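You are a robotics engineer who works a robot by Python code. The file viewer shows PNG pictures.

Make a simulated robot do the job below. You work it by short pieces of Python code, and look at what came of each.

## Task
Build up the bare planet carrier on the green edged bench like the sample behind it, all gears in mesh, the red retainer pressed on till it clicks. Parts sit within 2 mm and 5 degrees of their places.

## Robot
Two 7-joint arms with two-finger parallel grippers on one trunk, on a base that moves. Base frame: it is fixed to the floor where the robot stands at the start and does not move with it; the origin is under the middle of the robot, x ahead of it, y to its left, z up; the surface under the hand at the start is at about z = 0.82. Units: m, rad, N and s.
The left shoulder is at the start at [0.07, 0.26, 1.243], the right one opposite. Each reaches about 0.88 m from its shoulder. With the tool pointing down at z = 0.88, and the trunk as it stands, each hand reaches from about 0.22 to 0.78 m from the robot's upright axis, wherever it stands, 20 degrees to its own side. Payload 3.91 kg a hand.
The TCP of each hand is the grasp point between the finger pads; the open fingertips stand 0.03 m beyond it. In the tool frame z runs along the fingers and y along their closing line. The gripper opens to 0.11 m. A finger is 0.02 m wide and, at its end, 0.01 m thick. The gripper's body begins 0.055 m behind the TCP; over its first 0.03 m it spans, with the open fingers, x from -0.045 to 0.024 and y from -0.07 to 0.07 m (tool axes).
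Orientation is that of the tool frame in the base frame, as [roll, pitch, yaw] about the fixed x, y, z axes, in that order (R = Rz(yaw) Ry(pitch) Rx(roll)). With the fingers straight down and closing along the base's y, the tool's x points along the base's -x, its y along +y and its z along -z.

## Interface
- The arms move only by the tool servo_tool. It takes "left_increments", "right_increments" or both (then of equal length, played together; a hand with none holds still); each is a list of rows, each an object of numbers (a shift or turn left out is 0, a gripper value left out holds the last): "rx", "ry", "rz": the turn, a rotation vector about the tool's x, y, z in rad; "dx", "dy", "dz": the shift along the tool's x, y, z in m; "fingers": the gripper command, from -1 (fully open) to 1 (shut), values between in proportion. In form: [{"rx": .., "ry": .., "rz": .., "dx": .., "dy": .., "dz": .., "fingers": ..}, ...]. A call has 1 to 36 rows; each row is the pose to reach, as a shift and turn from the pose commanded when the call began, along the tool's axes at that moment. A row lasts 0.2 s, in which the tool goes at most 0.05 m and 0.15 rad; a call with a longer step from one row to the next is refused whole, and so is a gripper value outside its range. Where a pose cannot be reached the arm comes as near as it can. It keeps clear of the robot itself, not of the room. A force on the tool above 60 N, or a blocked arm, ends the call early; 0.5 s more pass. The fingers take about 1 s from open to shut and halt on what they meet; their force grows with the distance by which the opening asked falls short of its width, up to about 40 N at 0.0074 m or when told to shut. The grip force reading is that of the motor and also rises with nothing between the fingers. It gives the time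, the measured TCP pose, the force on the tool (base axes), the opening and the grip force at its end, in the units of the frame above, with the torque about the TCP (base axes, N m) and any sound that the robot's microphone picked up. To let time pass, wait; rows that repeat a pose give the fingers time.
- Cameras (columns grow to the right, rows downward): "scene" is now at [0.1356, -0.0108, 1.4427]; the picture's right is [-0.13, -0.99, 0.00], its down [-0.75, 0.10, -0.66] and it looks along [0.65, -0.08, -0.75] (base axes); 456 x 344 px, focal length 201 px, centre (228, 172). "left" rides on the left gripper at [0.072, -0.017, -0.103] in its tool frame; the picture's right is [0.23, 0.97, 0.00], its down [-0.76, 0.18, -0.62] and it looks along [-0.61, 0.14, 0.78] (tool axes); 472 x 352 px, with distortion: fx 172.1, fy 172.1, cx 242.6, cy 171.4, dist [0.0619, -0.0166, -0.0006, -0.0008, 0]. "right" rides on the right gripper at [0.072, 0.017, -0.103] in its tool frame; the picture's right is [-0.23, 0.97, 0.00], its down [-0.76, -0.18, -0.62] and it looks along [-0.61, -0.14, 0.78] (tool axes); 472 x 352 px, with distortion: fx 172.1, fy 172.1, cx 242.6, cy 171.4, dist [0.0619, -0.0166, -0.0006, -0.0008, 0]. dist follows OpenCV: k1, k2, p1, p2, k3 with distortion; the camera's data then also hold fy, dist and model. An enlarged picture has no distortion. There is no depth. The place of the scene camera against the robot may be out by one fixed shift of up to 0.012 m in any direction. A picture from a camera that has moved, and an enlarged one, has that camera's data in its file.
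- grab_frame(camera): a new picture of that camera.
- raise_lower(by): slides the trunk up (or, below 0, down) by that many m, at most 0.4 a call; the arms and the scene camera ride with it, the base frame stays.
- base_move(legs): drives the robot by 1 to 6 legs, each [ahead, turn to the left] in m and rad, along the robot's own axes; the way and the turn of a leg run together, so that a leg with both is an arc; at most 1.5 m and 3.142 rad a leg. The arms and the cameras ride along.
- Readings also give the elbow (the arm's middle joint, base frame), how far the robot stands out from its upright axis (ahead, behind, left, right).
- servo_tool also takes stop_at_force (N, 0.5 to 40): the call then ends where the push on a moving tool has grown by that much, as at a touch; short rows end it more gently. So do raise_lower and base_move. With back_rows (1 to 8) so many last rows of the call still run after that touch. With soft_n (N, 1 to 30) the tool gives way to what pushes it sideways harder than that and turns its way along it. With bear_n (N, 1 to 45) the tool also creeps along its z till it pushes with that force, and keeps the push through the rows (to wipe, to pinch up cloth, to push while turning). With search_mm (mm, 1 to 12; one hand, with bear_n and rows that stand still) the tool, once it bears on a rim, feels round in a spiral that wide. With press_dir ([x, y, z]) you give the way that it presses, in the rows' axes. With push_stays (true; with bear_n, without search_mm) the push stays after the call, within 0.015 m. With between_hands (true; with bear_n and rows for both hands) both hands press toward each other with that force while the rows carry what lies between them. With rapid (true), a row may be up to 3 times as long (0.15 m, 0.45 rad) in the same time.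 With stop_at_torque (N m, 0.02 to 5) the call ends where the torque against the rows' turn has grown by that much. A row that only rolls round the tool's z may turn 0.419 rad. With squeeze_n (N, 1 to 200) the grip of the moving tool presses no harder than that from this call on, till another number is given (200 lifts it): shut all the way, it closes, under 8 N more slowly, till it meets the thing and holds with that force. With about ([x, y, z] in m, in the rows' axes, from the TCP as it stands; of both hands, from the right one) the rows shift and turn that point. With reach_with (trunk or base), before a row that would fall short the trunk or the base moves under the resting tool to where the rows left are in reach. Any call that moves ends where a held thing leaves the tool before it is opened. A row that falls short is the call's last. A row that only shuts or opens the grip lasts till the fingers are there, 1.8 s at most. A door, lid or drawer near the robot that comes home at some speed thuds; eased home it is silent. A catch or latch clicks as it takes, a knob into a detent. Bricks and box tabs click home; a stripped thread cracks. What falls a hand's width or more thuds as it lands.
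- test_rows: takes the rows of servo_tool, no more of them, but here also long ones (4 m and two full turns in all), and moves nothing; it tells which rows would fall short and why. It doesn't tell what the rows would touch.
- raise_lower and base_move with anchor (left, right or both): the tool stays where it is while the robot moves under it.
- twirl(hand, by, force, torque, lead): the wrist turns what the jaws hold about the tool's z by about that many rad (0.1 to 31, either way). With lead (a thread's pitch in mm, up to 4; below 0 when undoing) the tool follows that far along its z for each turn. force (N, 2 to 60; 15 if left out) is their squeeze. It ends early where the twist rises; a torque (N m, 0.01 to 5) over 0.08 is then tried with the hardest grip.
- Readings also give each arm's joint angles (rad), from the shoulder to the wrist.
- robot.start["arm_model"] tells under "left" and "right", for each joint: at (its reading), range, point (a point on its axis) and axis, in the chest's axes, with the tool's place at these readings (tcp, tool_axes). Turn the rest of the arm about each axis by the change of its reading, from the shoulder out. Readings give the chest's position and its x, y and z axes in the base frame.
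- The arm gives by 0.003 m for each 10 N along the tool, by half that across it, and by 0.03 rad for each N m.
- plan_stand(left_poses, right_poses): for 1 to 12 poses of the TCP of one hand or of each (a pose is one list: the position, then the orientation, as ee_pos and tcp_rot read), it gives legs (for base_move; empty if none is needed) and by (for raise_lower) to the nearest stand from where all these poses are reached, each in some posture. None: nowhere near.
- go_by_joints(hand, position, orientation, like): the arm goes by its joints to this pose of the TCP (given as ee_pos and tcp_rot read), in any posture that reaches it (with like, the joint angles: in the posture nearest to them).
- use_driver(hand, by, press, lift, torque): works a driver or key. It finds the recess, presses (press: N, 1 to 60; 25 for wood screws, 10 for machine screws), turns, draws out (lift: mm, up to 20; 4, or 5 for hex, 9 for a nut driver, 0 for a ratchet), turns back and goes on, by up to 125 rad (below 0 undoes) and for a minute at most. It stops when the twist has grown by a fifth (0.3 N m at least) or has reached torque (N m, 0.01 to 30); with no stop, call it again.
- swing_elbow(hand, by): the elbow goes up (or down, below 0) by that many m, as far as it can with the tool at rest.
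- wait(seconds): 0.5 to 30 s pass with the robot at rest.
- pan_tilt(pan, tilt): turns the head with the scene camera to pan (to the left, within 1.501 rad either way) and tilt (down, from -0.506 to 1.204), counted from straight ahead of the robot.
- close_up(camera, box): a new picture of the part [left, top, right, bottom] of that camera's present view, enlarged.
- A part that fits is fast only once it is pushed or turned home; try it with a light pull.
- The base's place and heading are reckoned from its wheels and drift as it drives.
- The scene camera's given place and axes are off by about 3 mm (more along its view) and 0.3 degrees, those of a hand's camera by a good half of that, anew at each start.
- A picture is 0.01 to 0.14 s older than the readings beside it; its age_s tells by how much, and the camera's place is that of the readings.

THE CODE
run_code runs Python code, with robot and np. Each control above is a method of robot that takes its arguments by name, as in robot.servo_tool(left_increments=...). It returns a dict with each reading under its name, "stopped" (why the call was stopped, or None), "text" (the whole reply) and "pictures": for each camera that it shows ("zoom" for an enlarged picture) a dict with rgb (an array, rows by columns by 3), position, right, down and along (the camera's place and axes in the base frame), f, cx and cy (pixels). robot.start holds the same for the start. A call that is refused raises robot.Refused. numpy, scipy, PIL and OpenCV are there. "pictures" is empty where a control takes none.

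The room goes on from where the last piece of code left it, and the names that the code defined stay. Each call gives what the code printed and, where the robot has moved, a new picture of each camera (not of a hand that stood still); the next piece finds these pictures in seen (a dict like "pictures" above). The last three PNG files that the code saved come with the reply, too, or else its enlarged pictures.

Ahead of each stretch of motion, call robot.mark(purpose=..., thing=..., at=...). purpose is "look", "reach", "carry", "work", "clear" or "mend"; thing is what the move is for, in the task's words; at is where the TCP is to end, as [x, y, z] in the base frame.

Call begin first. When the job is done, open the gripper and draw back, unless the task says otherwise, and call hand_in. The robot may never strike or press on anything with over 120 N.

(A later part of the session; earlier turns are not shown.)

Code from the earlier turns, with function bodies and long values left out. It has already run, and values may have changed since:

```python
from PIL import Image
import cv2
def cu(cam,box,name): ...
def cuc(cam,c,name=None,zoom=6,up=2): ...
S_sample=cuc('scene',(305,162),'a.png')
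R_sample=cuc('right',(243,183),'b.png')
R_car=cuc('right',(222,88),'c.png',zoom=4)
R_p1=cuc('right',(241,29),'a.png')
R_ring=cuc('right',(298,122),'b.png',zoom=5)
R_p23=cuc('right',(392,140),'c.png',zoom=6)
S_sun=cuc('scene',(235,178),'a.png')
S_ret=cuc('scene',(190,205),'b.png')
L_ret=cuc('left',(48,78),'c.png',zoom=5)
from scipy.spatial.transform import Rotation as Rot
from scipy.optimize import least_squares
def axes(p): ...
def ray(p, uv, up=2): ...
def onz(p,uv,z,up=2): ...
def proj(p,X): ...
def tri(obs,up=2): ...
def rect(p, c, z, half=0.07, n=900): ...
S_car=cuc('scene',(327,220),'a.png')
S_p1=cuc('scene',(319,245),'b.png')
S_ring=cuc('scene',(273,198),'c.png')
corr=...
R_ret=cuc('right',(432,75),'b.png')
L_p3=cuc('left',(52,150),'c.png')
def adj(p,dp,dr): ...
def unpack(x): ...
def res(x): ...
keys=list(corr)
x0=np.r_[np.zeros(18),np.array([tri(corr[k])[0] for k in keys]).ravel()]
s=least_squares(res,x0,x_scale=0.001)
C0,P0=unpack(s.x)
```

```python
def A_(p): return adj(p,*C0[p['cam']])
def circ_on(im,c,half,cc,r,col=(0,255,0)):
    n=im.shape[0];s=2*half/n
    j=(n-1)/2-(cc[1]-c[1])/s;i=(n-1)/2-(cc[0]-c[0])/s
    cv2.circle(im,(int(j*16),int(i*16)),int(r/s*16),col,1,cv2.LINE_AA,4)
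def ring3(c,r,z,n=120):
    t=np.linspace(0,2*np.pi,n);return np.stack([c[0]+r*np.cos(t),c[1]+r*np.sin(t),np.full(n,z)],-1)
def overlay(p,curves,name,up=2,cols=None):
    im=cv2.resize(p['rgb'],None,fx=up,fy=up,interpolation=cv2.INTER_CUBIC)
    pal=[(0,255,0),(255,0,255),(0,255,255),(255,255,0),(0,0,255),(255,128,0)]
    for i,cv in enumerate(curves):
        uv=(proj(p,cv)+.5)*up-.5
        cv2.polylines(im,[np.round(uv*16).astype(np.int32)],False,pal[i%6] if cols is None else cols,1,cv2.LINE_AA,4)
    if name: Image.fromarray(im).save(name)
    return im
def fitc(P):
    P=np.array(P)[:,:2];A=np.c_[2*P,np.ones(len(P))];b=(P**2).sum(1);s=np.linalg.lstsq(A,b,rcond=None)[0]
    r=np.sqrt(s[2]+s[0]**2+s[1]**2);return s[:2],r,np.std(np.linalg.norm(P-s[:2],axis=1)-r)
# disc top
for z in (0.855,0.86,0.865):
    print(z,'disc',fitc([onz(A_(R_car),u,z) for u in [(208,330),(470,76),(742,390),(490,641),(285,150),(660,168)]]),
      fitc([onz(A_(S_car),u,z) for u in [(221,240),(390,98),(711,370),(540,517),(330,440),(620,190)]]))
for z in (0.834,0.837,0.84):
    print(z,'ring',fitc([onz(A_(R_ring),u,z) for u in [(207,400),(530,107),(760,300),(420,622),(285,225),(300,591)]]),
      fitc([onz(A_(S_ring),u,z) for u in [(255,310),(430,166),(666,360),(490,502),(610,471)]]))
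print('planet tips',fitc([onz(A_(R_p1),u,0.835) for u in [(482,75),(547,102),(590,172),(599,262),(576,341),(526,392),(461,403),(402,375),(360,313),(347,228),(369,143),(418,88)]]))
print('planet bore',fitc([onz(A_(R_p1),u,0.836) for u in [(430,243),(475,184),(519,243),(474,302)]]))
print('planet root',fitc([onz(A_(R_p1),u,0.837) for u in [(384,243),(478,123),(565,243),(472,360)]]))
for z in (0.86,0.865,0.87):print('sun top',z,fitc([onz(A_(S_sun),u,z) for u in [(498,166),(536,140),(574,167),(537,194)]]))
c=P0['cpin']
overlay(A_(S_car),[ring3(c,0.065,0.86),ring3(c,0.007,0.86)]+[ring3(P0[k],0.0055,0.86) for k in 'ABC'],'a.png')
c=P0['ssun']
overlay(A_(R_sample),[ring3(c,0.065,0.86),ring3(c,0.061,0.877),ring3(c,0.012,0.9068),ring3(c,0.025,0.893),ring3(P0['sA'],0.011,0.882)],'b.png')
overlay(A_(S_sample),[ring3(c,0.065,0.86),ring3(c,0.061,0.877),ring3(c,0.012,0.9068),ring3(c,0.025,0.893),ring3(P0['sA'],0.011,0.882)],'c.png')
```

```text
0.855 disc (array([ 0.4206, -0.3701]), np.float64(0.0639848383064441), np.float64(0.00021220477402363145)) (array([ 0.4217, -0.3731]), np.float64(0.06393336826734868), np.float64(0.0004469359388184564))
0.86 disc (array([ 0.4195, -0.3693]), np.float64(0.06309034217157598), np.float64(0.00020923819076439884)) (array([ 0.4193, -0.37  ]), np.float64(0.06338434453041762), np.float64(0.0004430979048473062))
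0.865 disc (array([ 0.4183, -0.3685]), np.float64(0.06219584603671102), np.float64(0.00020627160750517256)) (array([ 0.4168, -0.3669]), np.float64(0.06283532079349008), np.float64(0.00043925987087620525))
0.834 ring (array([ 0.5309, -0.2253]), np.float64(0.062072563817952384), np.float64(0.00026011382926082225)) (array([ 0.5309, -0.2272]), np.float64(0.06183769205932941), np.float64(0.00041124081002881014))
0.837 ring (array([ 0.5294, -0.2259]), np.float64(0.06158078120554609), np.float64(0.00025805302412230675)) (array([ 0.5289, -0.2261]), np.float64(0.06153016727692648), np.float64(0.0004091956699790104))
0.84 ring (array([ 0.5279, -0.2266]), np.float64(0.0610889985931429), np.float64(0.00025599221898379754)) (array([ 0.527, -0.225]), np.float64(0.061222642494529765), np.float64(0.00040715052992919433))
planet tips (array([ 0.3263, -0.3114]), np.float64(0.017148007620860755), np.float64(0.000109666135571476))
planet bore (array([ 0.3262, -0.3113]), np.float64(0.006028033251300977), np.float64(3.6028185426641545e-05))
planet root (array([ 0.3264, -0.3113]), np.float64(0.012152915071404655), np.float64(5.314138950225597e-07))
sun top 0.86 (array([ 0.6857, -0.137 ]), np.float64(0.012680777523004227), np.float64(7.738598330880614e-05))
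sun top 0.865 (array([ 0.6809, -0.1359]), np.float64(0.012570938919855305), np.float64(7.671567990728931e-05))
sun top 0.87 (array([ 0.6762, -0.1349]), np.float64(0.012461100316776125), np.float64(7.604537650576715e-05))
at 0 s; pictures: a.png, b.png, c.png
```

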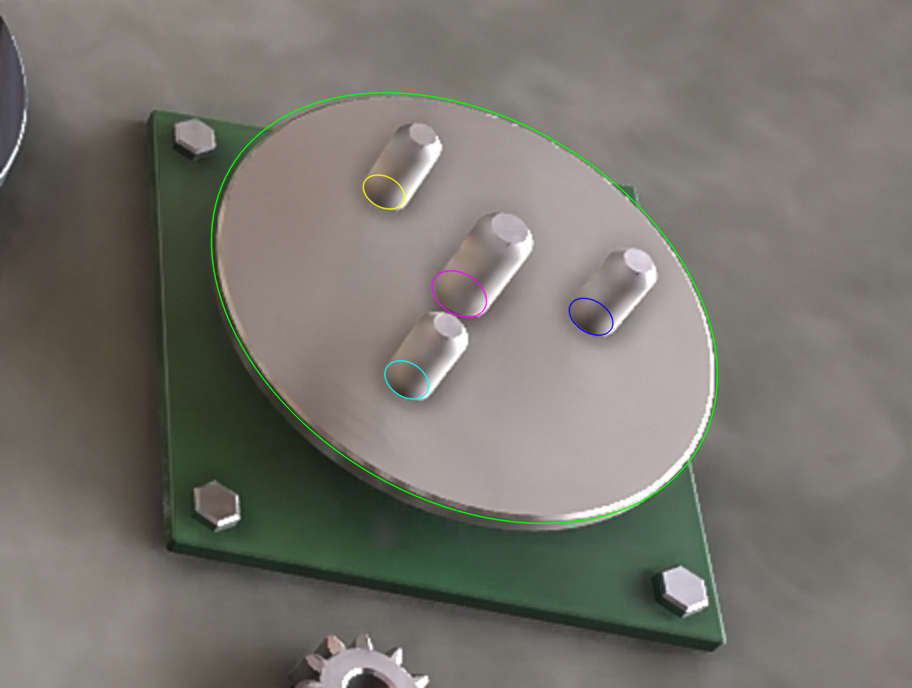

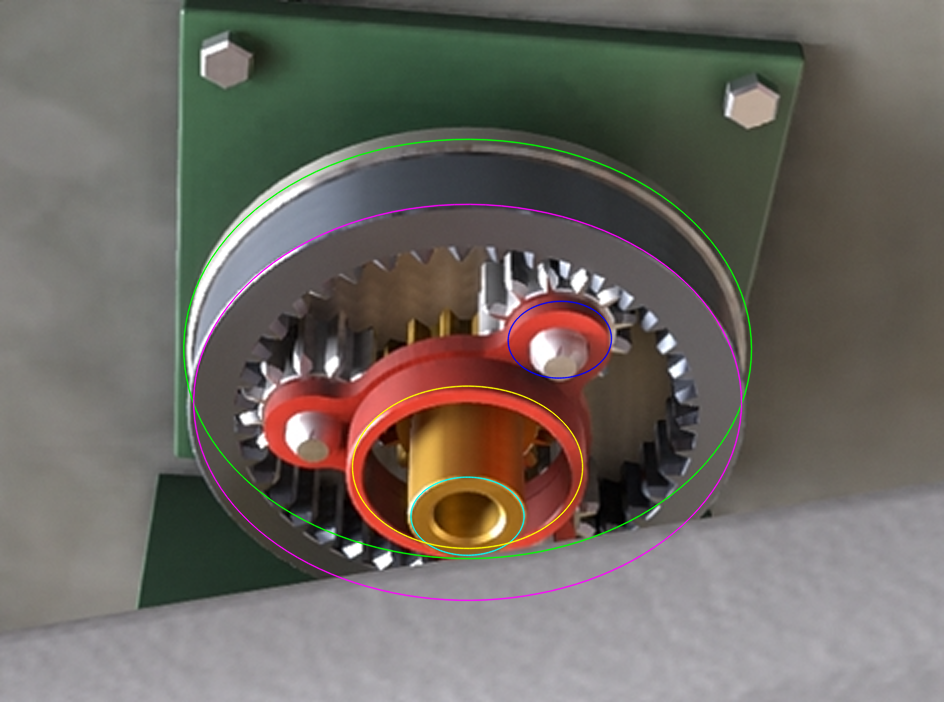

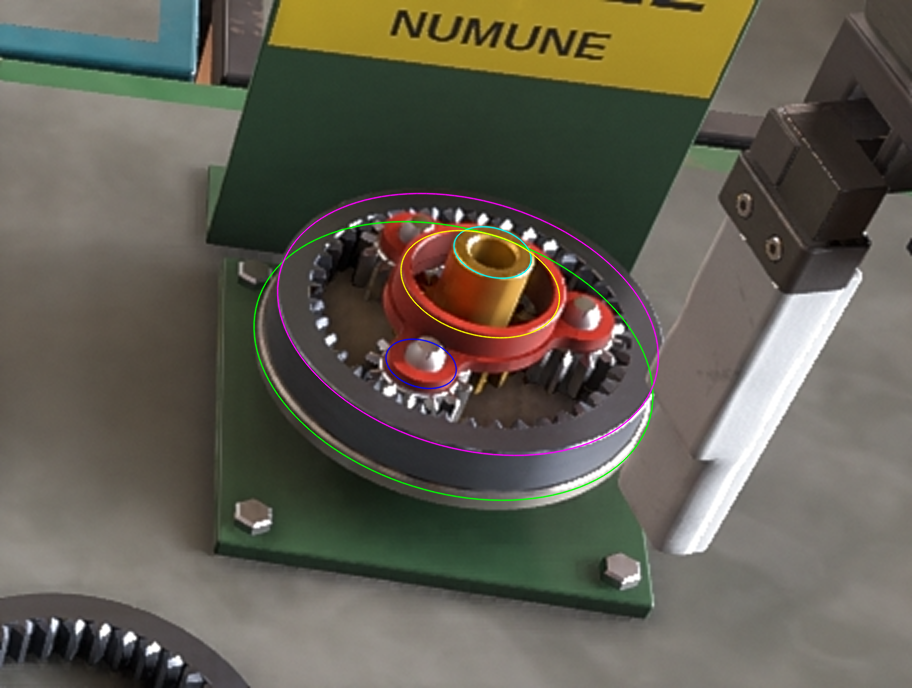

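```python
R0=np.diag([-1.,1,-1])
def Rpsi(d): return Rot.from_euler('z',d,degrees=True).as_matrix()@R0
last=robot.start
def pose(r=None):
    r=r or last
    return np.array(r['right_ee_pos'],float),Rot.from_euler('xyz',r['right_tcp_rot']).as_matrix()
def psi_of(R): 
    M=R@R0.T; return np.degrees(np.arctan2(M[1,0],M[0,0]))
def row(p0,Ra,p,Rb,f=None):
    d=Ra.T@(np.array(p)-p0); w=Rot.from_matrix(Ra.T@Rb).as_rotvec()
    o=dict(dx=d[0],dy=d[1],dz=d[2],rx=w[0],ry=w[1],rz=w[2])
    if f is not None:o['fingers']=f
    return {k:float(v) for k,v in o.items()}
p0,Ra=pose()
tg={'sun':(0.679,-0.135,0.872),'p1':(0.326,-0.311,0.853),'p2':(0.577,-0.054,0.853),'p3':(0.671,0.042,0.853),'ret':(0.51,0.088,0.856),'car':(0.42,-0.37,0.893),'ring':(0.53,-0.226,0.853)}
r=robot.test_rows(right_increments=[row(p0,Ra,tg['sun'],Rpsi(0))]);print(r)
for k,t in tg.items():
    for ps in (-48,-20,11,40,71,100,131,160):
        r=robot.test_rows(right_increments=[row(p0,Ra,t,Rpsi(ps))])
        print(k,ps,r['text'][:150].replace('\n',' '))
ims=[rect(A_(S_sun),(0.679,-0.1355),0.836,0.03,450),rect(A_(R_p1),P0['p1'],0.836,0.03,450),rect(A_(R_p23),P0['p2'],0.836,0.03,450),rect(A_(R_p23),P0['p3'],0.836,0.03,450)]
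Image.fromarray(np.vstack([np.hstack(ims[:2]),np.hstack(ims[2:])])).save('a.png')
Image.fromarray(rect(A_(S_ring),(0.529,-0.226),0.837,0.07,900)).save('b.png')
```

```text
lder); short by 0.329 m and 0.681 rad; another posture of the arm
sun -20 right hand would fall short: row 1 (row 1: joint 1, 2 at its end (1 is at the shoulder); short by 0.258 m and 0.227 rad; another posture of the arm re
sun 11 right hand would fall short: row 1 (row 1: joint 1, 2 at its end (1 is at the shoulder); short by 0.258 m and 0.122 rad; another posture of the arm re
sun 40 right hand would fall short: row 1 (row 1: joint 1, 2 at its end (1 is at the shoulder); short by 0.258 m and 0.436 rad; another posture of the arm re
sun 71 right hand would fall short: row 1 (row 1: joint 1, 2 at its end (1 is at the shoulder); short by 0.258 m and 0.768 rad; another posture of the arm re
sun 100 right hand would fall short: row 1 (row 1: joint 1, 2 at its end (1 is at the shoulder); short by 0.257 m and 1.1 rad; another posture of the arm reac
sun 131 right hand would fall short: row 1 (row 1: joint 1, 2 at its end (1 is at the shoulder); short by 0.258 m and 1.431 rad; another posture of the arm re
sun 160 right hand would fall short: row 1 (row 1: joint 1, 2 at its end (1 is at the shoulder); short by 0.258 m and 1.763 rad; another posture of the arm re
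p1 -48 right hand would fall short: row 1 (row 1: joint 7 at its end (1 is at the shoulder); short by 0.248 m and 0.768 rad; another posture of the arm reach
p1 -20 right hand would fall short: row 1 (row 1: joint 2, 7 at its end (1 is at the shoulder); short by 0.223 m and 0.279 rad; another posture of the arm re
p1 11 right hand would fall short: row 1 (row 1: joint 1, 2 at its end (1 is at the shoulder); short by 0.046 m and 0.035 rad; another posture of the arm re
p1 40 right hand would fall short: row 1 (row 1: joint 1, 2 at its end (1 is at the shoulder); short by 0.046 m and 0.122 rad; another posture of the arm re
p1 71 right hand would fall short: row 1 (row 1: joint 1, 2 at its end (1 is at the shoulder); short by 0.044 m and 0.209 rad; another posture of the arm re
p1 100 right hand would fall short: row 1 (row 1: joint 1, 2 at its end (1 is at the shoulder); short by 0.045 m and 0.279 rad; another posture of the arm re
p1 131 right hand would fall short: row 1 (row 1: joint 1, 2 at its end (1 is at the shoulder); short by 0.041 m and 0.332 rad; another posture of the arm re
p1 160 right hand would fall short: row 1 (row 1: joint 1, 2 at its end (1 is at the shoulder); short by 0.042 m and 0.419 rad; another posture of the arm re
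p2 -48 right hand would fall short: row 1 (row 1: joint 5, 7 at its end (1 is at the shoulder); short by 0.377 m and 0.768 rad; another posture of the arm re
p2 -20 right hand would fall short: row 1 (row 1: joint 1, 5, 7 at its end (1 is at the shoulder); short by 0.349 m and 0.314 rad; another posture of the arm
p2 11 right hand would fall short: row 1 (row 1: joint 1, 2 at its end (1 is at the shoulder); short by 0.272 m and 0.122 rad; another posture of the arm re
p2 40 right hand would fall short: row 1 (row 1: joint 1, 2 at its end (1 is at the shoulder); short by 0.272 m and 0.454 rad; another posture of the arm re
p2 71 right hand would fall short: row 1 (row 1: joint 1, 2 at its end (1 is at the shoulder); short by 0.272 m and 0.803 rad; another posture of the arm re
p2 100 right hand would fall short: row 1 (row 1: joint 1, 2 at its end (1 is at the shoulder); short by 0.272 m and 1.134 rad; another posture of the arm re
p2 131 right hand would fall short: row 1 (row 1: joint 1, 2 at its end (1 is at the shoulder); short by 0.272 m and 1.501 rad; another posture of the arm re
p2 160 right hand would fall short: row 1 (row 1: joint 1, 2 at its end (1 is at the shoulder); short by 0.272 m and 1.833 rad; another posture of the arm re
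p3 -48 right hand would fall short: row 1 (row 1: joint 5, 7 at its end (1 is at the shoulder); short by 0.475 m and 0.75 rad; the last pose is in reach with
p3 -20 right hand would fall short: row 1 (row 1: joint 1, 7 at its end (1 is at the shoulder); short by 0.43 m and 0.297 rad; the last pose is in reach with
p3 11 right hand would fall short: row 1 (row 1: joint 1, 2 at its end (1 is at the shoulder); short by 0.388 m and 0.14 rad; the last pose is in reach with
p3 40 right hand would fall short: row 1 (row 1: joint 1, 2 at its end (1 is at the shoulder); short by 0.388 m and 0.524 rad; the last pose is in reach wit
p3 71 right hand would fall short: row 1 (row 1: joint 1, 2 at its end (1 is at the shoulder); short by 0.388 m and 0.925 rad; the last pose is in reach wit
p3 100 right hand would fall short: row 1 (row 1: joint 1, 2 at its end (1 is at the shoulder); short by 0.386 m and 1.292 rad; the last pose is in reach wit
p3 131 right hand would fall short: row 1 (row 1: joint 1, 2 at its end (1 is at the shoulder); short by 0.386 m and 1.676 rad; the last pose is in reach wit
p3 160 right hand would fall short: row 1 (row 1: joint 1, 2 at its end (1 is at the shoulder); short by 0.386 m and 2.042 rad; the last pose is in reach wit
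ret -48 right hand would fall short: row 1 (row 1: joint 7 at its end (1 is at the shoulder); short by 0.473 m and 0.785 rad; the last pose is in reach with t
ret -20 right hand would fall short: row 1 (row 1: joint 2, 7 at its end (1 is at the shoulder); short by 0.463 m and 0.332 rad; another posture of the arm re
ret 11 right hand would fall short: row 1 (row 1: joint 7 at its end (1 is at the shoulder); short by 0.443 m and 0.175 rad; another posture of the arm reach
ret 40 right hand would fall short: row 1 (row 1: joint 1, 2 at its end (1 is at the shoulder); short by 0.368 m and 0.506 rad; another posture of the arm re
ret 71 right hand would fall short: row 1 (row 1: joint 1, 2 at its end (1 is at the shoulder); short by 0.368 m and 0.908 rad; another posture of the arm re
ret 100 right hand would fall short: row 1 (row 1: joint 1, 2 at its end (1 is at the shoulder); short by 0.366 m and 1.274 rad; another posture of the arm re
ret 131 right hand would fall short: row 1 (row 1: joint 1, 2 at its end (1 is at the shoulder); short by 0.367 m and 1.658 rad; another posture of the arm re
ret 160 right hand would fall short: row 1 (row 1: joint 1, 2 at its end (1 is at the shoulder); short by 0.367 m and 2.042 rad; another posture of the arm re
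car -48 right hand would fall short: row 1 (row 1: joint 7 at its end (1 is at the shoulder); short by 0.19 m and 0.716 rad; another posture of the arm reache
car -20 right hand would fall short: row 1 (row 1: joint 1, 7 at its end (1 is at the shoulder); short by 0.034 m and 0.052 rad; another posture of the arm re
car 11 every row is in reach
car 40 every row is in reach
car 71 every row is in reach
car 100 every row is in reach
car 131 every row is in reach
car 160 every row is in reach
ring -48 right hand would fall short: row 1 (row 1: joint 7 at its end (1 is at the shoulder); short by 0.268 m and 0.733 rad; another posture of the arm reach
ring -20 right hand would fall short: row 1 (row 1: joint 1, 7 at its end (1 is at the shoulder); short by 0.196 m and 0.227 rad; another posture of the arm re
ring 11 right hand would fall short: row 1 (row 1: joint 1, 2 at its end (1 is at the shoulder); short by 0.132 m and 0.087 rad; another posture of the arm re
ring 40 right hand would fall short: row 1 (row 1: joint 1, 2 at its end (1 is at the shoulder); short by 0.132 m and 0.297 rad; another posture of the arm re
ring 71 right hand would fall short: row 1 (row 1: joint 1, 2 at its end (1 is at the shoulder); short by 0.132 m and 0.541 rad; another posture of the arm re
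ring 100 right hand would fall short: row 1 (row 1: joint 1, 2 at its end (1 is at the shoulder); short by 0.133 m and 0.768 rad; another posture of the arm re
ring 131 right hand would fall short: row 1 (row 1: joint 1, 2 at its end (1 is at the shoulder); short by 0.132 m and 0.995 rad; another posture of the arm re
ring 160 right hand would fall short: row 1 (row 1: joint 1, 2 at its end (1 is at the shoulder); short by 0.132 m and 1.204 rad; another posture of the arm re
at 0 s; pictures: scene, a.png, b.png
```

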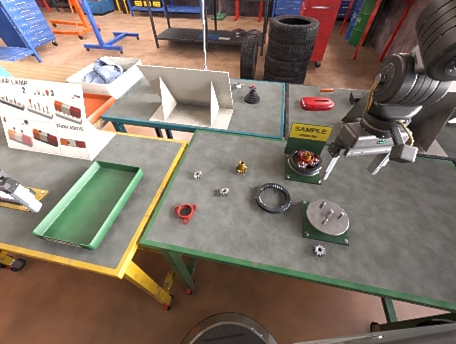

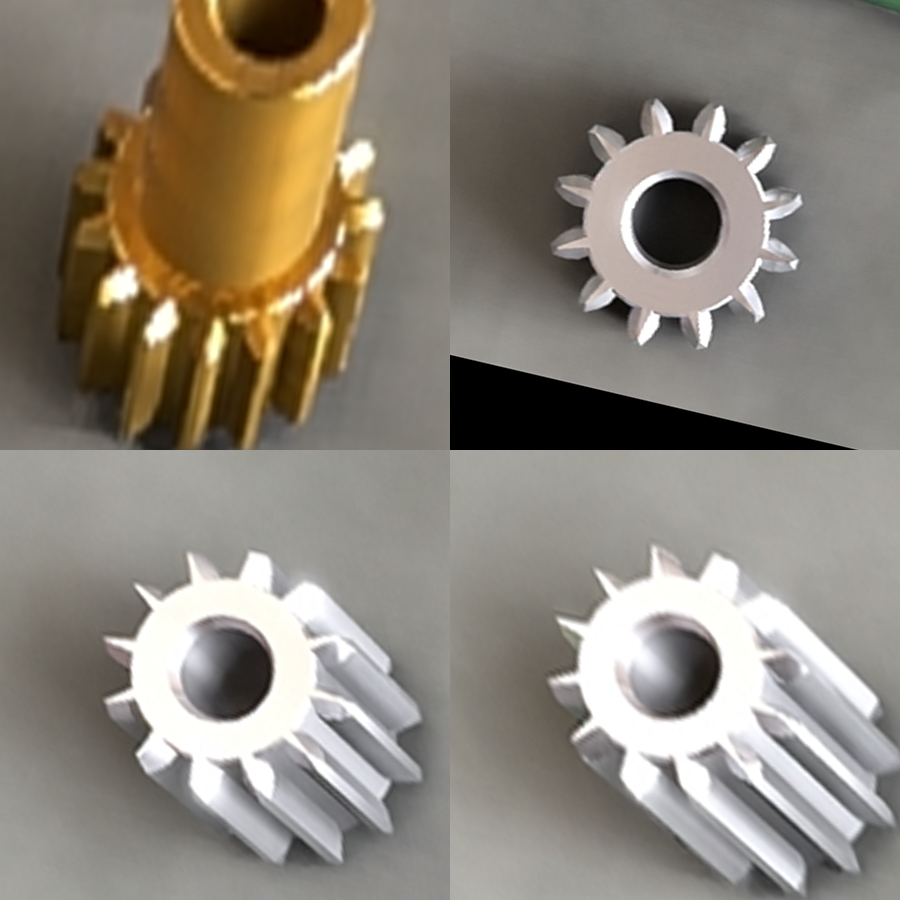

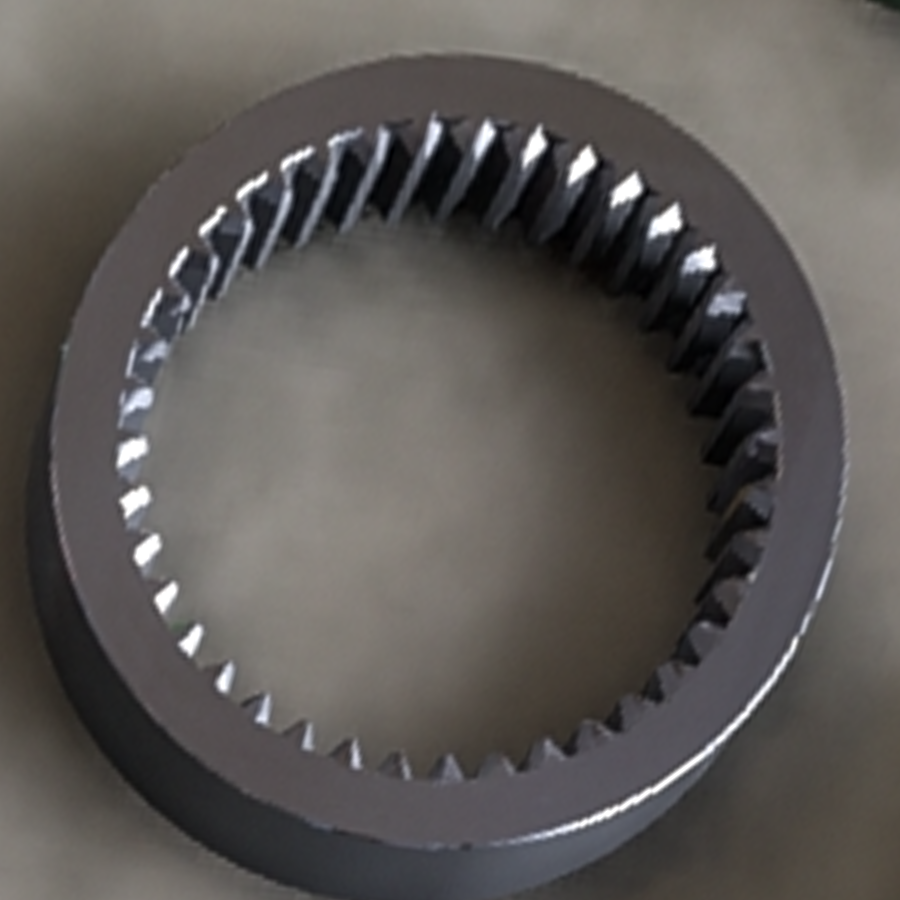

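```python
for k,t in tg.items():
    for ps in (40,100):
        r=robot.test_rows(right_increments=[row(p0,Ra,t,Rpsi(ps))])
        print(k,ps,r['text'][90:].replace('\n',' '))
def P6(t,ps): return [float(v) for v in list(t)+list(Rot.from_matrix(Rpsi(ps)).as_euler('xyz'))]
poses=[P6(t,60) for t in tg.values()]+[P6(tg['car'],11),P6(tg['car'],131)]
print(robot.plan_stand(right_poses=poses))
AM=robot.start['arm_model']['right']
q0=np.array(AM['at']);qr=np.array(AM['range']);pts=np.array(AM['point']);axs=np.array(AM['axis']);axs/=np.linalg.norm(axs,axis=1)[:,None]
def fk(q,full=False):
    R=np.eye(3);t=np.zeros(3);J=[]
    for i in range(7):
        J.append((R@pts[i]+t,R@axs[i]))
        Ri=Rot.from_rotvec(axs[i]*(q[i]-q0[i])).as_matrix()
        t=t+R@(pts[i]-Ri@pts[i]);R=R@Ri
    p=R@np.array(AM['tcp'])+t;Rt=R@np.array(AM['tool_axes']).T
    return (p,Rt,J) if full else (p,Rt)
print(np.linalg.norm(np.diff(pts,axis=0),axis=1))
```

```text
sun 40 hort by 0.258 m and 0.436 rad; another posture of the arm reaches the last pose; with reach_with the robot looks for a place from which the rows are in reach)
sun 100 hort by 0.257 m and 1.1 rad; another posture of the arm reaches the last pose; with reach_with the robot looks for a place from which the rows are in reach)
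p1 40 hort by 0.046 m and 0.122 rad; another posture of the arm reaches the last pose; with reach_with the robot looks for a place from which the rows are in reach)
p1 100 hort by 0.045 m and 0.279 rad; another posture of the arm reaches the last pose; with reach_with the robot looks for a place from which the rows are in reach)
p2 40 hort by 0.272 m and 0.454 rad; another posture of the arm reaches the last pose; with reach_with the robot looks for a place from which the rows are in reach)
p2 100 hort by 0.272 m and 1.134 rad; another posture of the arm reaches the last pose; with reach_with the robot looks for a place from which the rows are in reach)
p3 40 hort by 0.388 m and 0.524 rad; the last pose is in reach with the trunk moved by -0.1 m; with reach_with the robot looks for a place from which the rows are in reach)
p3 100 hort by 0.386 m and 1.292 rad; the last pose is in reach with the trunk moved by -0.1 m; with reach_with the robot looks for a place from which the rows are in reach)
ret 40 hort by 0.368 m and 0.506 rad; another posture of the arm reaches the last pose; with reach_with the robot looks for a place from which the rows are in reach)
ret 100 hort by 0.366 m and 1.274 rad; another posture of the arm reaches the last pose; with reach_with the robot looks for a place from which the rows are in reach)
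car 40 
car 100 
ring 40 hort by 0.132 m and 0.297 rad; another posture of the arm reaches the last pose; with reach_with the robot looks for a place from which the rows are in reach)
ring 100 hort by 0.133 m and 0.768 rad; another posture of the arm reaches the last pose; with reach_with the robot looks for a place from which the rows are in reach)
{'stopped': None, 'text': 'legs: [[0.0, 1.107], [0.1677, 0.0], [0.0, -1.107]]\nby: -0.1', 'legs': [[0.0, 1.107], [0.1677, 0.0], [0.0, -1.107]], 'by': -0.1, 'pictures': {}}
[0.0723 0.1135 0.2667 0.2341 0.0776 0.055 ]
at 0 s; pictures: scene
```

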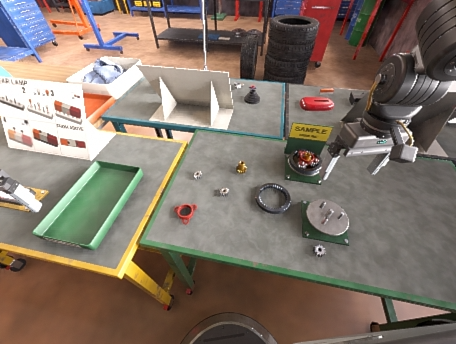

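```python
import time
def rodr(a,t):
    K=np.array([[0,-a[2],a[1]],[a[2],0,-a[0]],[-a[1],a[0],0]]);return np.eye(3)+np.sin(t)*K+(1-np.cos(t))*K@K
TCP0=np.array(AM['tcp']);TA=np.array(AM['tool_axes']).T
def fk(q,full=False):
    R=np.eye(3);t=np.zeros(3);Jp=[];Ja=[]
    for i in range(7):
        Jp.append(R@pts[i]+t);Ja.append(R@axs[i])
        Ri=rodr(axs[i],q[i]-q0[i]);t=t+R@(pts[i]-Ri@pts[i]);R=R@Ri
    p=R@TCP0+t;Rt=R@TA
    return (p,Rt,np.array(Jp),np.array(Ja)) if full else (p,Rt)
def ik(p,R,q,it=60,center=0.0):
    q=q.copy()
    for k in range(it):
        pp,RR,Jp,Ja=fk(q,True)
        e=np.r_[p-pp,0.3*Rot.from_matrix(R@RR.T).as_rotvec()]
        J=np.vstack([np.cross(Ja,pp-Jp).T,0.3*Ja.T])
        Ji=J.T@np.linalg.inv(J@J.T+1e-4*np.eye(6))
        dq=Ji@e
        if center and k<it-8:
            g=np.exp(-(q-qr[:,0])/0.15)-np.exp(-(qr[:,1]-q)/0.15); g=g/ (np.abs(g).max()+1e-9)
            dq+=(np.eye(7)-Ji@J)@g*center*(1-k/it)
        elif np.linalg.norm(e)<1e-4:break
        dq*=min(1,0.4/np.abs(dq).max());q=np.clip(q+dq,qr[:,0],qr[:,1])
    return q,np.linalg.norm(e)
def margin(q): return np.minimum(q-qr[:,0],qr[:,1]-q).min()
rng=np.random.default_rng(0)
t0=time.time()
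for dz in (0,-0.1,-0.2):
    ch=np.array([0,-0.001,1.2446+dz])
    for k in ('p3','ret','p1','car'):
        sols=[]
        for n in range(8):
            q,e=ik(np.array(tg[k])-ch,Rpsi(60),q0 if n==0 else rng.uniform(qr[:,0],qr[:,1]),center=0.3)
            if e<5e-4 and not any(np.abs(q-s).max()<0.4 for s in sols): sols.append(q)
        for q in sols: print(dz,k,q.round(2),round(margin(q),2),(fk(q,True)[2][3]+ch).round(2))
print(time.time()-t0)
```

```text
0 ret [ 1.51 -0.33 -2.04  1.03 -1.15  0.18  1.94] 0.07 [ 0.42 -0.11  1.21]
0 ret [ 0.65 -0.37 -0.84  1.16  0.77 -1.96 -0.91] 0.03 [ 0.3  -0.1   0.98]
0 p1 [ 1.55  0.83 -2.18  2.35 -1.11 -0.44  1.94] 0.16 [ 0.34 -0.52  1.22]
0 car [-1.13  2.45  0.4   2.09 -0.65 -0.07  1.68] 0.02 [ 0.35 -0.49  1.35]
0 car [ 1.81 -0.24  2.31  2.08  0.86 -0.1   1.95] 0.16 [ 0.44 -0.19  1.31]
0 car [ 1.72  0.94 -2.15  2.07 -1.12 -0.14  1.6 ] 0.34 [ 0.31 -0.55  1.26]
-0.1 ret [ 1.84 -0.33 -2.16  1.27 -0.98  0.43  2.18] 0.07 [ 0.41 -0.11  1.22]
-0.1 car [-0.9   2.34  0.56  2.19 -0.93  0.11  1.71] 0.23 [ 0.3  -0.52  1.29]
-0.1 car [ 2.06  0.94 -2.24  2.18 -1.2   0.08  1.69] 0.27 [ 0.29 -0.55  1.24]
-0.2 ret [ 2.01 -0.3  -2.04  1.29 -1.1   0.57  2.15] 0.11 [ 0.4  -0.12  1.18]
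-0.2 car [-0.66  2.32  0.64  2.2  -1.09  0.36  1.71] 0.25 [ 0.26 -0.53  1.24]
-0.2 car [ 2.39 -0.25  2.31  2.21  0.75  0.38  1.85] 0.15 [ 0.34 -0.19  1.3 ]
1.3369688987731934
at 0 s; pictures: none, as the robot has not moved
```

```python
def Rz(a): return Rot.from_euler('z',a).as_matrix()
qn=np.array([1.72,0.6,-2.15,1.8,-1.12,0,1.6])
t0=time.time()
for th in (0,0.2,0.35,0.5,0.65):
  for dz in (0,-0.1,-0.2):
    out=[]
    for qs in (q0,qn):
        ms=[]
        for k in ('p3','ret','p2','sun','p1','car'):
            p=Rz(-th)@np.array(tg[k])-np.array([0,0,1.2446+dz])
            qq=qs.copy();qq[6]=1
            q,e=ik(p,Rpsi(90),qq,center=0.3)
            ms.append('%5.2f'%(margin(q) if e<5e-4 else -e))
        out.append(' '.join(ms))
    print(th,dz,'  |  '.join(out))
print(time.time()-t0)
sc=dict(robot.start['pictures']['scene']);sc['cam']='S'
print([onz(A_(sc),u,0.82,1) for u in [(140,243),(455,308),(195,130),(120,272),(186,142)]])
```

```text
0 0 -0.48 -0.44 -0.34 -0.33 -0.07  0.03  |  -0.22  0.08  0.38  0.19  0.16  0.34
0 -0.1 -0.43 -0.39 -0.28 -0.28 -0.01  0.23  |  -0.13  0.10  0.40  0.27 -0.01  0.27
0 -0.2 -0.41 -0.36 -0.24 -0.26 -0.04  0.25  |  -0.11  0.11  0.40  0.18 -0.05  0.21
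0.2 0 -0.37 -0.35 -0.23 -0.21 -0.06  0.20  |   0.16  0.34  0.42  0.39  0.03  0.27
0.2 -0.1 -0.31 -0.28 -0.15 -0.14 -0.08  0.17  |   0.28  0.36  0.40  0.34 -0.09  0.10
0.2 -0.2 -0.28 -0.25 -0.11 -0.11 -0.12  0.16  |   0.23  0.37  0.39  0.28 -0.12  0.00
0.35 0 -0.28 -0.27 -0.15 -0.12 -0.03  0.22  |   0.39  0.43  0.42  0.39 -0.01  0.20
0.35 -0.1 -0.21 -0.20 -0.06 -0.02 -0.12  0.09  |   0.36  0.43  0.38  0.32 -0.13 -0.07
0.35 -0.2 -0.18 -0.16 -0.02 -0.01 -0.17  0.08  |   0.31  0.44  0.35  0.26 -0.23 -0.21
0.5 0 -0.19 -0.20 -0.08 -0.04 -0.02  0.18  |   0.41  0.43  0.41  0.38 -0.03  0.18
0.5 -0.1 -0.10 -0.12  0.05  0.12 -0.14  0.05  |   0.36  0.42  0.34  0.28 -0.15  0.04
0.5 -0.2 -0.06 -0.07  0.11  0.17 -0.19  0.03  |   0.31  0.42  0.30  0.19 -0.19 -0.43
0.65 0 -0.11 -0.13 -0.03  0.04 -0.01  0.18  |   0.41  0.41  0.38  0.36 -0.01  0.18
0.65 -0.1  0.00 -0.03  0.19  0.30 -0.14  0.05  |   0.33  0.38  0.28  0.21 -0.14  0.05
0.65 -0.2  0.06 -0.00  0.28  0.32 -0.18  0.02  |   0.27  0.37  0.21  0.08 -0.18  0.02
2.3162291049957275
[array([0.4199, 0.2267, 0.82  ]), array([ 0.1448, -0.6006,  0.82  ]), array([0.9761, 0.0454, 0.82  ]), array([0.341 , 0.2697, 0.82  ]), array([0.8887, 0.0892, 0.82  ])]
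at 0 s; pictures: none, as the robot has not moved
```

```python
T2={'p3':tg['p3'],'ret':tg['ret'],'sun':tg['sun'],'p1':tg['p1'],'p1h':(0.335,-0.315,0.93),'carh':(0.397,-0.344,0.96),'car':tg['car']}
rs=[]
for th in (0.15,0.2,0.25,0.3,0.35,0.45):
  for d in (0,-0.04,-0.08,-0.12):
   for dz in (0.05,0,-0.05):
    b=np.array([d*np.sin(th)/th,d*(1-np.cos(th))/th,0])
    ms=[]
    for k in T2:
        p=Rz(-th)@(np.array(T2[k])-b)-np.array([0,0,1.2446+dz])
        qq=qn.copy();qq[6]=1
        q,e=ik(p,Rpsi(90),qq,center=0.3)
        ms.append(margin(q) if e<5e-4 else -e)
    rs.append((min(ms),th,d,dz,np.round(ms,2)))
rs.sort(key=lambda a:-a[0])
for a in rs[:14]:print(a)
print()
for a in [a for a in rs if a[2]==0][:4]:print(a)
```

```text
(np.float64(-0.011363604536675656), 0.45, -0.04, 0.05, array([ 0.41,  0.44,  0.43,  0.16, -0.01,  0.14,  0.38]))
(np.float64(-0.014114188859740402), 0.35, -0.04, 0.05, array([-0.01,  0.43,  0.42,  0.2 ,  0.02,  0.17,  0.37]))
(np.float64(-0.01667272425170649), 0.25, 0, 0.05, array([ 0.16,  0.4 ,  0.42,  0.15, -0.02,  0.13,  0.37]))
(np.float64(-0.021359131107713824), 0.45, -0.08, 0, array([-0.  ,  0.42,  0.37,  0.11, -0.02, -0.02,  0.2 ]))
(np.float64(-0.027623020134518197), 0.3, -0.04, 0, array([-0.01,  0.41,  0.37,  0.08, -0.03,  0.11,  0.25]))
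(np.float64(-0.028363257216479646), 0.3, 0, 0.05, array([ 0.38,  0.42,  0.43,  0.13, -0.03,  0.1 ,  0.34]))
(np.float64(-0.037902257709839), 0.15, 0, 0, array([-0.04,  0.28,  0.38,  0.06, -0.04,  0.12,  0.29]))
(np.float64(-0.038363641663902354), 0.35, 0, 0.05, array([ 0.41,  0.43,  0.43,  0.12, -0.04,  0.07,  0.32]))
(np.float64(-0.04219204991023271), 0.35, -0.04, 0, array([ 0.22,  0.42,  0.38,  0.06, -0.04,  0.04,  0.22]))
(np.float64(-0.04392953959551913), 0.2, 0, 0.05, array([-0.04,  0.33,  0.41,  0.17, -0.  ,  0.16,  0.37]))
(np.float64(-0.04487113525623749), 0.25, -0.04, -0.05, array([-0.04,  0.4 ,  0.34, -0.  , -0.04,  0.1 ,  0.18]))
(np.float64(-0.051190576667610406), 0.45, 0, 0.05, array([ 0.43,  0.44,  0.43,  0.1 , -0.05,  0.04,  0.29]))
(np.float64(-0.05438098738700664), 0.2, 0, 0, array([ 0.16,  0.34,  0.39,  0.03, -0.05,  0.08,  0.27]))
(np.float64(-0.061687248016444596), 0.3, -0.04, -0.05, array([ 0.14,  0.41,  0.34, -0.02, -0.06,  0.03,  0.12]))

(np.float64(-0.01667272425170649), 0.25, 0, 0.05, array([ 0.16,  0.4 ,  0.42,  0.15, -0.02,  0.13,  0.37]))
(np.float64(-0.028363257216479646), 0.3, 0, 0.05, array([ 0.38,  0.42,  0.43,  0.13, -0.03,  0.1 ,  0.34]))
(np.float64(-0.037902257709839), 0.15, 0, 0, array([-0.04,  0.28,  0.38,  0.06, -0.04,  0.12,  0.29]))
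(np.float64(-0.038363641663902354), 0.35, 0, 0.05, array([ 0.41,  0.43,  0.43,  0.12, -0.04,  0.07,  0.32]))
at 0 s; pictures: none, as the robot has not moved
```

```python
T2['sunh']=(0.66,-0.14,0.95);T2['p1h']=(0.345,-0.32,0.925);T2['carh']=(0.397,-0.344,0.945)
print(list(T2))
for th,d in ((0,0),(-0.05,0),(0.1,-0.04),(0.3,0),(0.35,-0.02)):
   for dz in (0.1,0.075,0.05,0.025,0):
    b=np.array([d,0,0]);ms=[]
    for k in T2:
        p=Rz(-th)@(np.array(T2[k])-b)-np.array([0,0,1.2446+dz])
        qq=qn.copy();qq[6]=1
        q,e=ik(p,Rpsi(90),qq,center=0.3)
        ms.append(margin(q) if e<5e-4 else -e)
        if k=='p1h':qp=q
    print(th,d,dz,np.round(ms,2),qp.round(2))
```

```text
['p3', 'ret', 'sun', 'p1', 'p1h', 'carh', 'car', 'sunh']
0 0 0.1 [-0.24 -0.01 -0.13  0.43  0.29  0.39  0.45  0.37] [ 1.45  0.86 -2.12  2.22 -1.08 -0.43  1.27]
0 0 0.075 [-0.23  0.03 -0.07  0.36  0.23  0.36  0.42  0.36] [ 1.54  0.86 -2.15  2.28 -1.1  -0.39  1.33]
0 0 0.05 [-0.21  0.05 -0.01  0.29  0.18  0.33  0.39  0.35] [ 1.63  0.86 -2.17  2.34 -1.12 -0.34  1.38]
0 0 0.025 [-0.21  0.07  0.09  0.22  0.13  0.29  0.37  0.35] [ 1.72  0.86 -2.2   2.38 -1.13 -0.29  1.43]
0 0 0 [-0.22  0.08  0.19  0.16  0.08  0.26  0.34  0.34] [ 1.82  0.86 -2.22  2.43 -1.14 -0.23  1.47]
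-0.05 0 0.1 [-0.23 -0.08 -0.21  0.45  0.33  0.39  0.45  0.21] [ 1.47  0.79 -2.12  2.18 -1.08 -0.4   1.31]
-0.05 0 0.075 [-0.22 -0.05 -0.15  0.39  0.27  0.37  0.42  0.26] [ 1.55  0.79 -2.15  2.24 -1.1  -0.36  1.36]
-0.05 0 0.05 [-0.22 -0.02 -0.1   0.32  0.22  0.36  0.4   0.29] [ 1.64  0.79 -2.17  2.29 -1.11 -0.32  1.41]
-0.05 0 0.025 [-0.21 -0.01 -0.06  0.26  0.17  0.34  0.38  0.31] [ 1.72  0.79 -2.19  2.34 -1.12 -0.26  1.46]
-0.05 0 0 [-0.2   0.   -0.02  0.2   0.13  0.31  0.36  0.32] [ 1.81  0.79 -2.2   2.39 -1.13 -0.2   1.49]
0.1 -0.04 0.1 [-0.25  0.07 -0.19  0.47  0.34  0.38  0.46  0.26] [ 1.45  0.98 -2.09  2.17 -1.07 -0.4   1.11]
0.1 -0.04 0.075 [-0.25  0.12 -0.13  0.4   0.28  0.36  0.43  0.32] [ 1.54  0.98 -2.12  2.23 -1.1  -0.35  1.16]
0.1 -0.04 0.05 [-0.24  0.14 -0.09  0.33  0.23  0.33  0.39  0.33] [ 1.64  0.99 -2.16  2.28 -1.13 -0.31  1.21]
0.1 -0.04 0.025 [-0.23  0.16 -0.05  0.27  0.18  0.3   0.36  0.32] [ 1.73  0.99 -2.19  2.33 -1.15 -0.25  1.26]
0.1 -0.04 0 [-0.22  0.18 -0.01  0.21  0.14  0.28  0.33  0.31] [ 1.83  0.99 -2.21  2.37 -1.17 -0.19  1.3 ]
0.3 0 0.1 [0.07 0.43 0.46 0.28 0.12 0.24 0.46 0.41] [ 1.25  1.31 -2.03  2.39 -1.05 -0.6   0.93]
0.3 0 0.075 [0.27 0.42 0.44 0.21 0.05 0.18 0.4  0.4 ] [ 1.4   1.33 -2.11  2.46 -1.12 -0.56  1.01]
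0.3 0 0.05 [ 0.38  0.42  0.43  0.13 -0.01  0.13  0.34  0.38] [ 1.56  1.34 -2.18  2.51 -1.18 -0.5   1.09]
0.3 0 0.025 [ 0.38  0.42  0.41  0.06 -0.04  0.08  0.29  0.37] [ 1.72  1.35 -2.24  2.51 -1.25 -0.43  1.16]
0.3 0 0 [ 0.37  0.42  0.39 -0.01 -0.06  0.03  0.21  0.35] [ 1.89  1.37 -2.3   2.51 -1.31 -0.33  1.22]
0.35 -0.02 0.1 [-0.    0.44  0.46  0.31  0.15  0.27  0.49  0.41] [ 1.21  1.38 -1.97  2.36 -1.03 -0.56  0.83]
0.35 -0.02 0.075 [0.2  0.43 0.44 0.23 0.08 0.22 0.43 0.39] [ 1.37  1.4  -2.05  2.43 -1.11 -0.52  0.91]
0.35 -0.02 0.05 [0.35 0.43 0.42 0.16 0.02 0.16 0.38 0.37] [ 1.53  1.42 -2.13  2.49 -1.19 -0.46  0.98]
0.35 -0.02 0.025 [ 0.39  0.43  0.41  0.09 -0.02  0.12  0.29  0.36] [ 1.7   1.44 -2.19  2.51 -1.27 -0.39  1.05]
0.35 -0.02 0 [ 0.37  0.42  0.39  0.02 -0.04  0.03  0.2   0.34] [ 1.88  1.46 -2.24  2.51 -1.35 -0.29  1.11]
at 0 s; pictures: none, as the robot has not moved
```

```python
LOG=[]
def rep(r):
    global last
    last=r;LOG.append(r);p,R=pose(r)
    tilt=Rot.from_matrix(R@Rpsi(psi_of(R)).T).as_rotvec()
    print('t',r['time_s'],'stop',r['stopped'],'p',p,'psi %.2f'%psi_of(R),'tilt',tilt[:2],'F',r['right_contact_force'],'M',r['right_moment'],'w',r['right_grip_width'],'g',r['right_grasp_force'])
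    return r
robot.mark(purpose='reach',thing='sun gear',at=[0.678,-0.135,0.875])
r=rep(robot.base_move(legs=[[0.0,0.31]]))
r=rep(robot.raise_lower(by=0.08))
print(r['text'])
```

```text
t 2.1 stop None p [ 0.4906 -0.194   1.1119] psi 17.17 tilt [-0.0006 -0.0002] F [-0.1, 0.4, -0.1] M [-0.03, 0.0, -0.01] w 0.1098 g 0.0
t 3.7 stop None p [ 0.4918 -0.1924  1.1911] psi 17.17 tilt [-0.0012  0.0017] F [0.2, 0.1, 0.0] M [0.01, 0.02, -0.02] w 0.1098 g 0.1
time_s: 3.7
left_ee_pos: [0.2774, 0.542, 1.1615]
left_tcp_rot: [3.141, 0.0, -2.839]
left_contact_force: [-0.2, 0.2, -0.5]
left_moment: [-0.01, 0.04, 0.01]
left_grip_width: 0.1098
left_grasp_force: 0.1
left_joint angles: [-0.625, 2.196, 0.555, 2.082, -1.175, 0.347, 2.51]
left_elbow: [0.0546, 0.5998, 1.5005]
right_ee_pos: [0.4918, -0.1924, 1.1911]
right_tcp_rot: [-3.141, -0.002, -2.842]
right_contact_force: [0.2, 0.1, 0.0]
right_moment: [0.01, 0.02, -0.02]
right_grip_width: 0.1098
right_grasp_force: 0.1
right_joint angles: [-0.541, 2.501, 0.506, 2.264, -0.864, 0.412, 2.909]
right_elbow: [0.3821, -0.38, 1.5768]
trunk travel left (down, up): [-0.833, 0.107]
robot x, y, heading: [-0.0033, -0.0007, 0.298]
stands out: [0.479, 0.284, 0.641, 0.553]
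chest position: [0.0011, -0.0007, 1.3231]
chest axes: [[0.9552, 0.2959, -0.0006], [-0.2959, 0.9552, -0.0001], [0.0005, 0.0003, 1.0]]
head pan, tilt: [-0.127, 0.85]
at 4 s; pictures: scene, right, left
```

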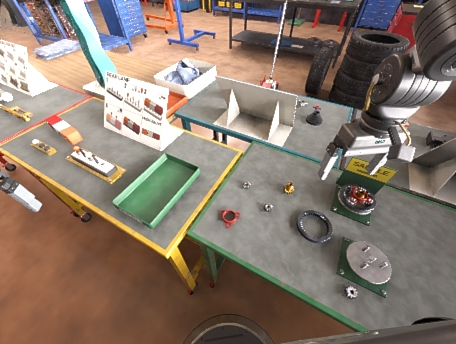

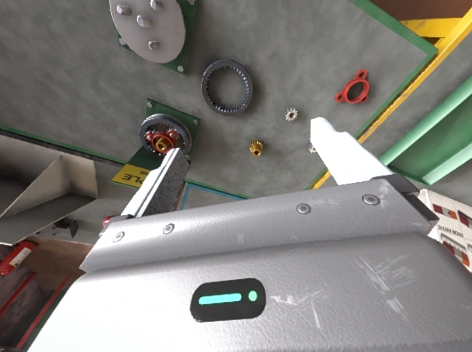

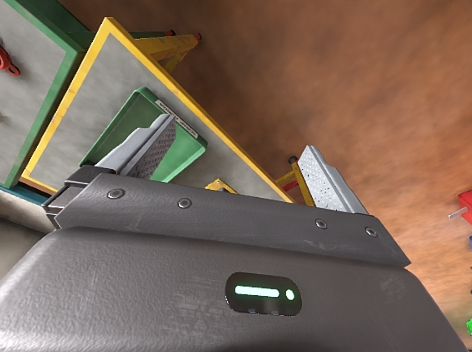

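```python
def camrel(p,r):
    pp,R=pose(r);return R.T@(np.array(p['position'])-pp),Rot.from_matrix(R.T@axes(p)).as_rotvec()
print(camrel(robot.start['pictures']['right'],robot.start));print(camrel(seen['right'],last))
def projfull(p,X):
    c=(np.asarray(X,float)-p['position'])@axes(p)
    if 'dist' in p:
        K=np.array([[p['f'],0,p['cx']],[0,p['fy'],p['cy']],[0,0,1]])
        return cv2.projectPoints(c.reshape(-1,3),np.zeros(3),np.zeros(3),K,np.array(p['dist']))[0].ravel()
    return np.array([c[0]/c[2]*p['f']+p['cx'],c[1]/c[2]*p['f']+p['cy']])
def look(cam,X,name=None,zoom=6):
    g=robot.grab_frame(camera=cam);p=g['pictures'][cam];uv=projfull(p,X)
    W,H=(456,344) if cam=='scene' else (472,352)
    uv=np.clip(uv,[W/zoom/2,H/zoom/2],[W-W/zoom/2,H-H/zoom/2])
    z=cuc(cam,uv,name,zoom);z['cam']=cam[0].upper();z['r']=last;return z
g=robot.grab_frame(camera='right');print(g.keys())
R1_sun=look('right',(0.678,-0.135,0.845),'a.png')
R1_car=look('right',(0.43,-0.36,0.88),'b.png',4)
S1_car=look('scene',(0.42,-0.37,0.87),'c.png',6)
S1_sun=look('scene',(0.678,-0.135,0.845))
R1_ring=look('right',(0.529,-0.226,0.837));R1_p2=look('right',P0['p2']);R1_ret=look('right',P0['ret_top']);R1_sample=look('right',(0.656,-0.386,0.88),zoom=5)
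print(camrel(R1_sun,last))
for k in ('cpin','A','B','C','b3'): print(k,(proj(R1_car,P0[k])+.5)*2-.5,(proj(S1_car,P0[k])+.5)*2-.5)
```

```text
(array([ 0.0724,  0.0183, -0.1008]), array([-0.4782, -0.6037,  1.7233]))
(array([ 0.0721,  0.0184, -0.1015]), array([-0.4805, -0.6043,  1.7225]))
dict_keys(['stopped', 'text', 'taken', 'pictures'])
(array([ 0.0721,  0.0184, -0.1015]), array([-0.4805, -0.6043,  1.7225]))
cpin [387.8508 158.2208] [506.2744 314.2844]
A [492.5762  28.715 ] [416.026  392.8427]
B [466.9412 348.593 ] [433.5929 191.9697]
C [226.994   76.4023] [643.3986 387.1744]
b3 [696.2424 523.6382] [186.7194 114.5655]
at 4 s; pictures: a.png, b.png, c.png
```

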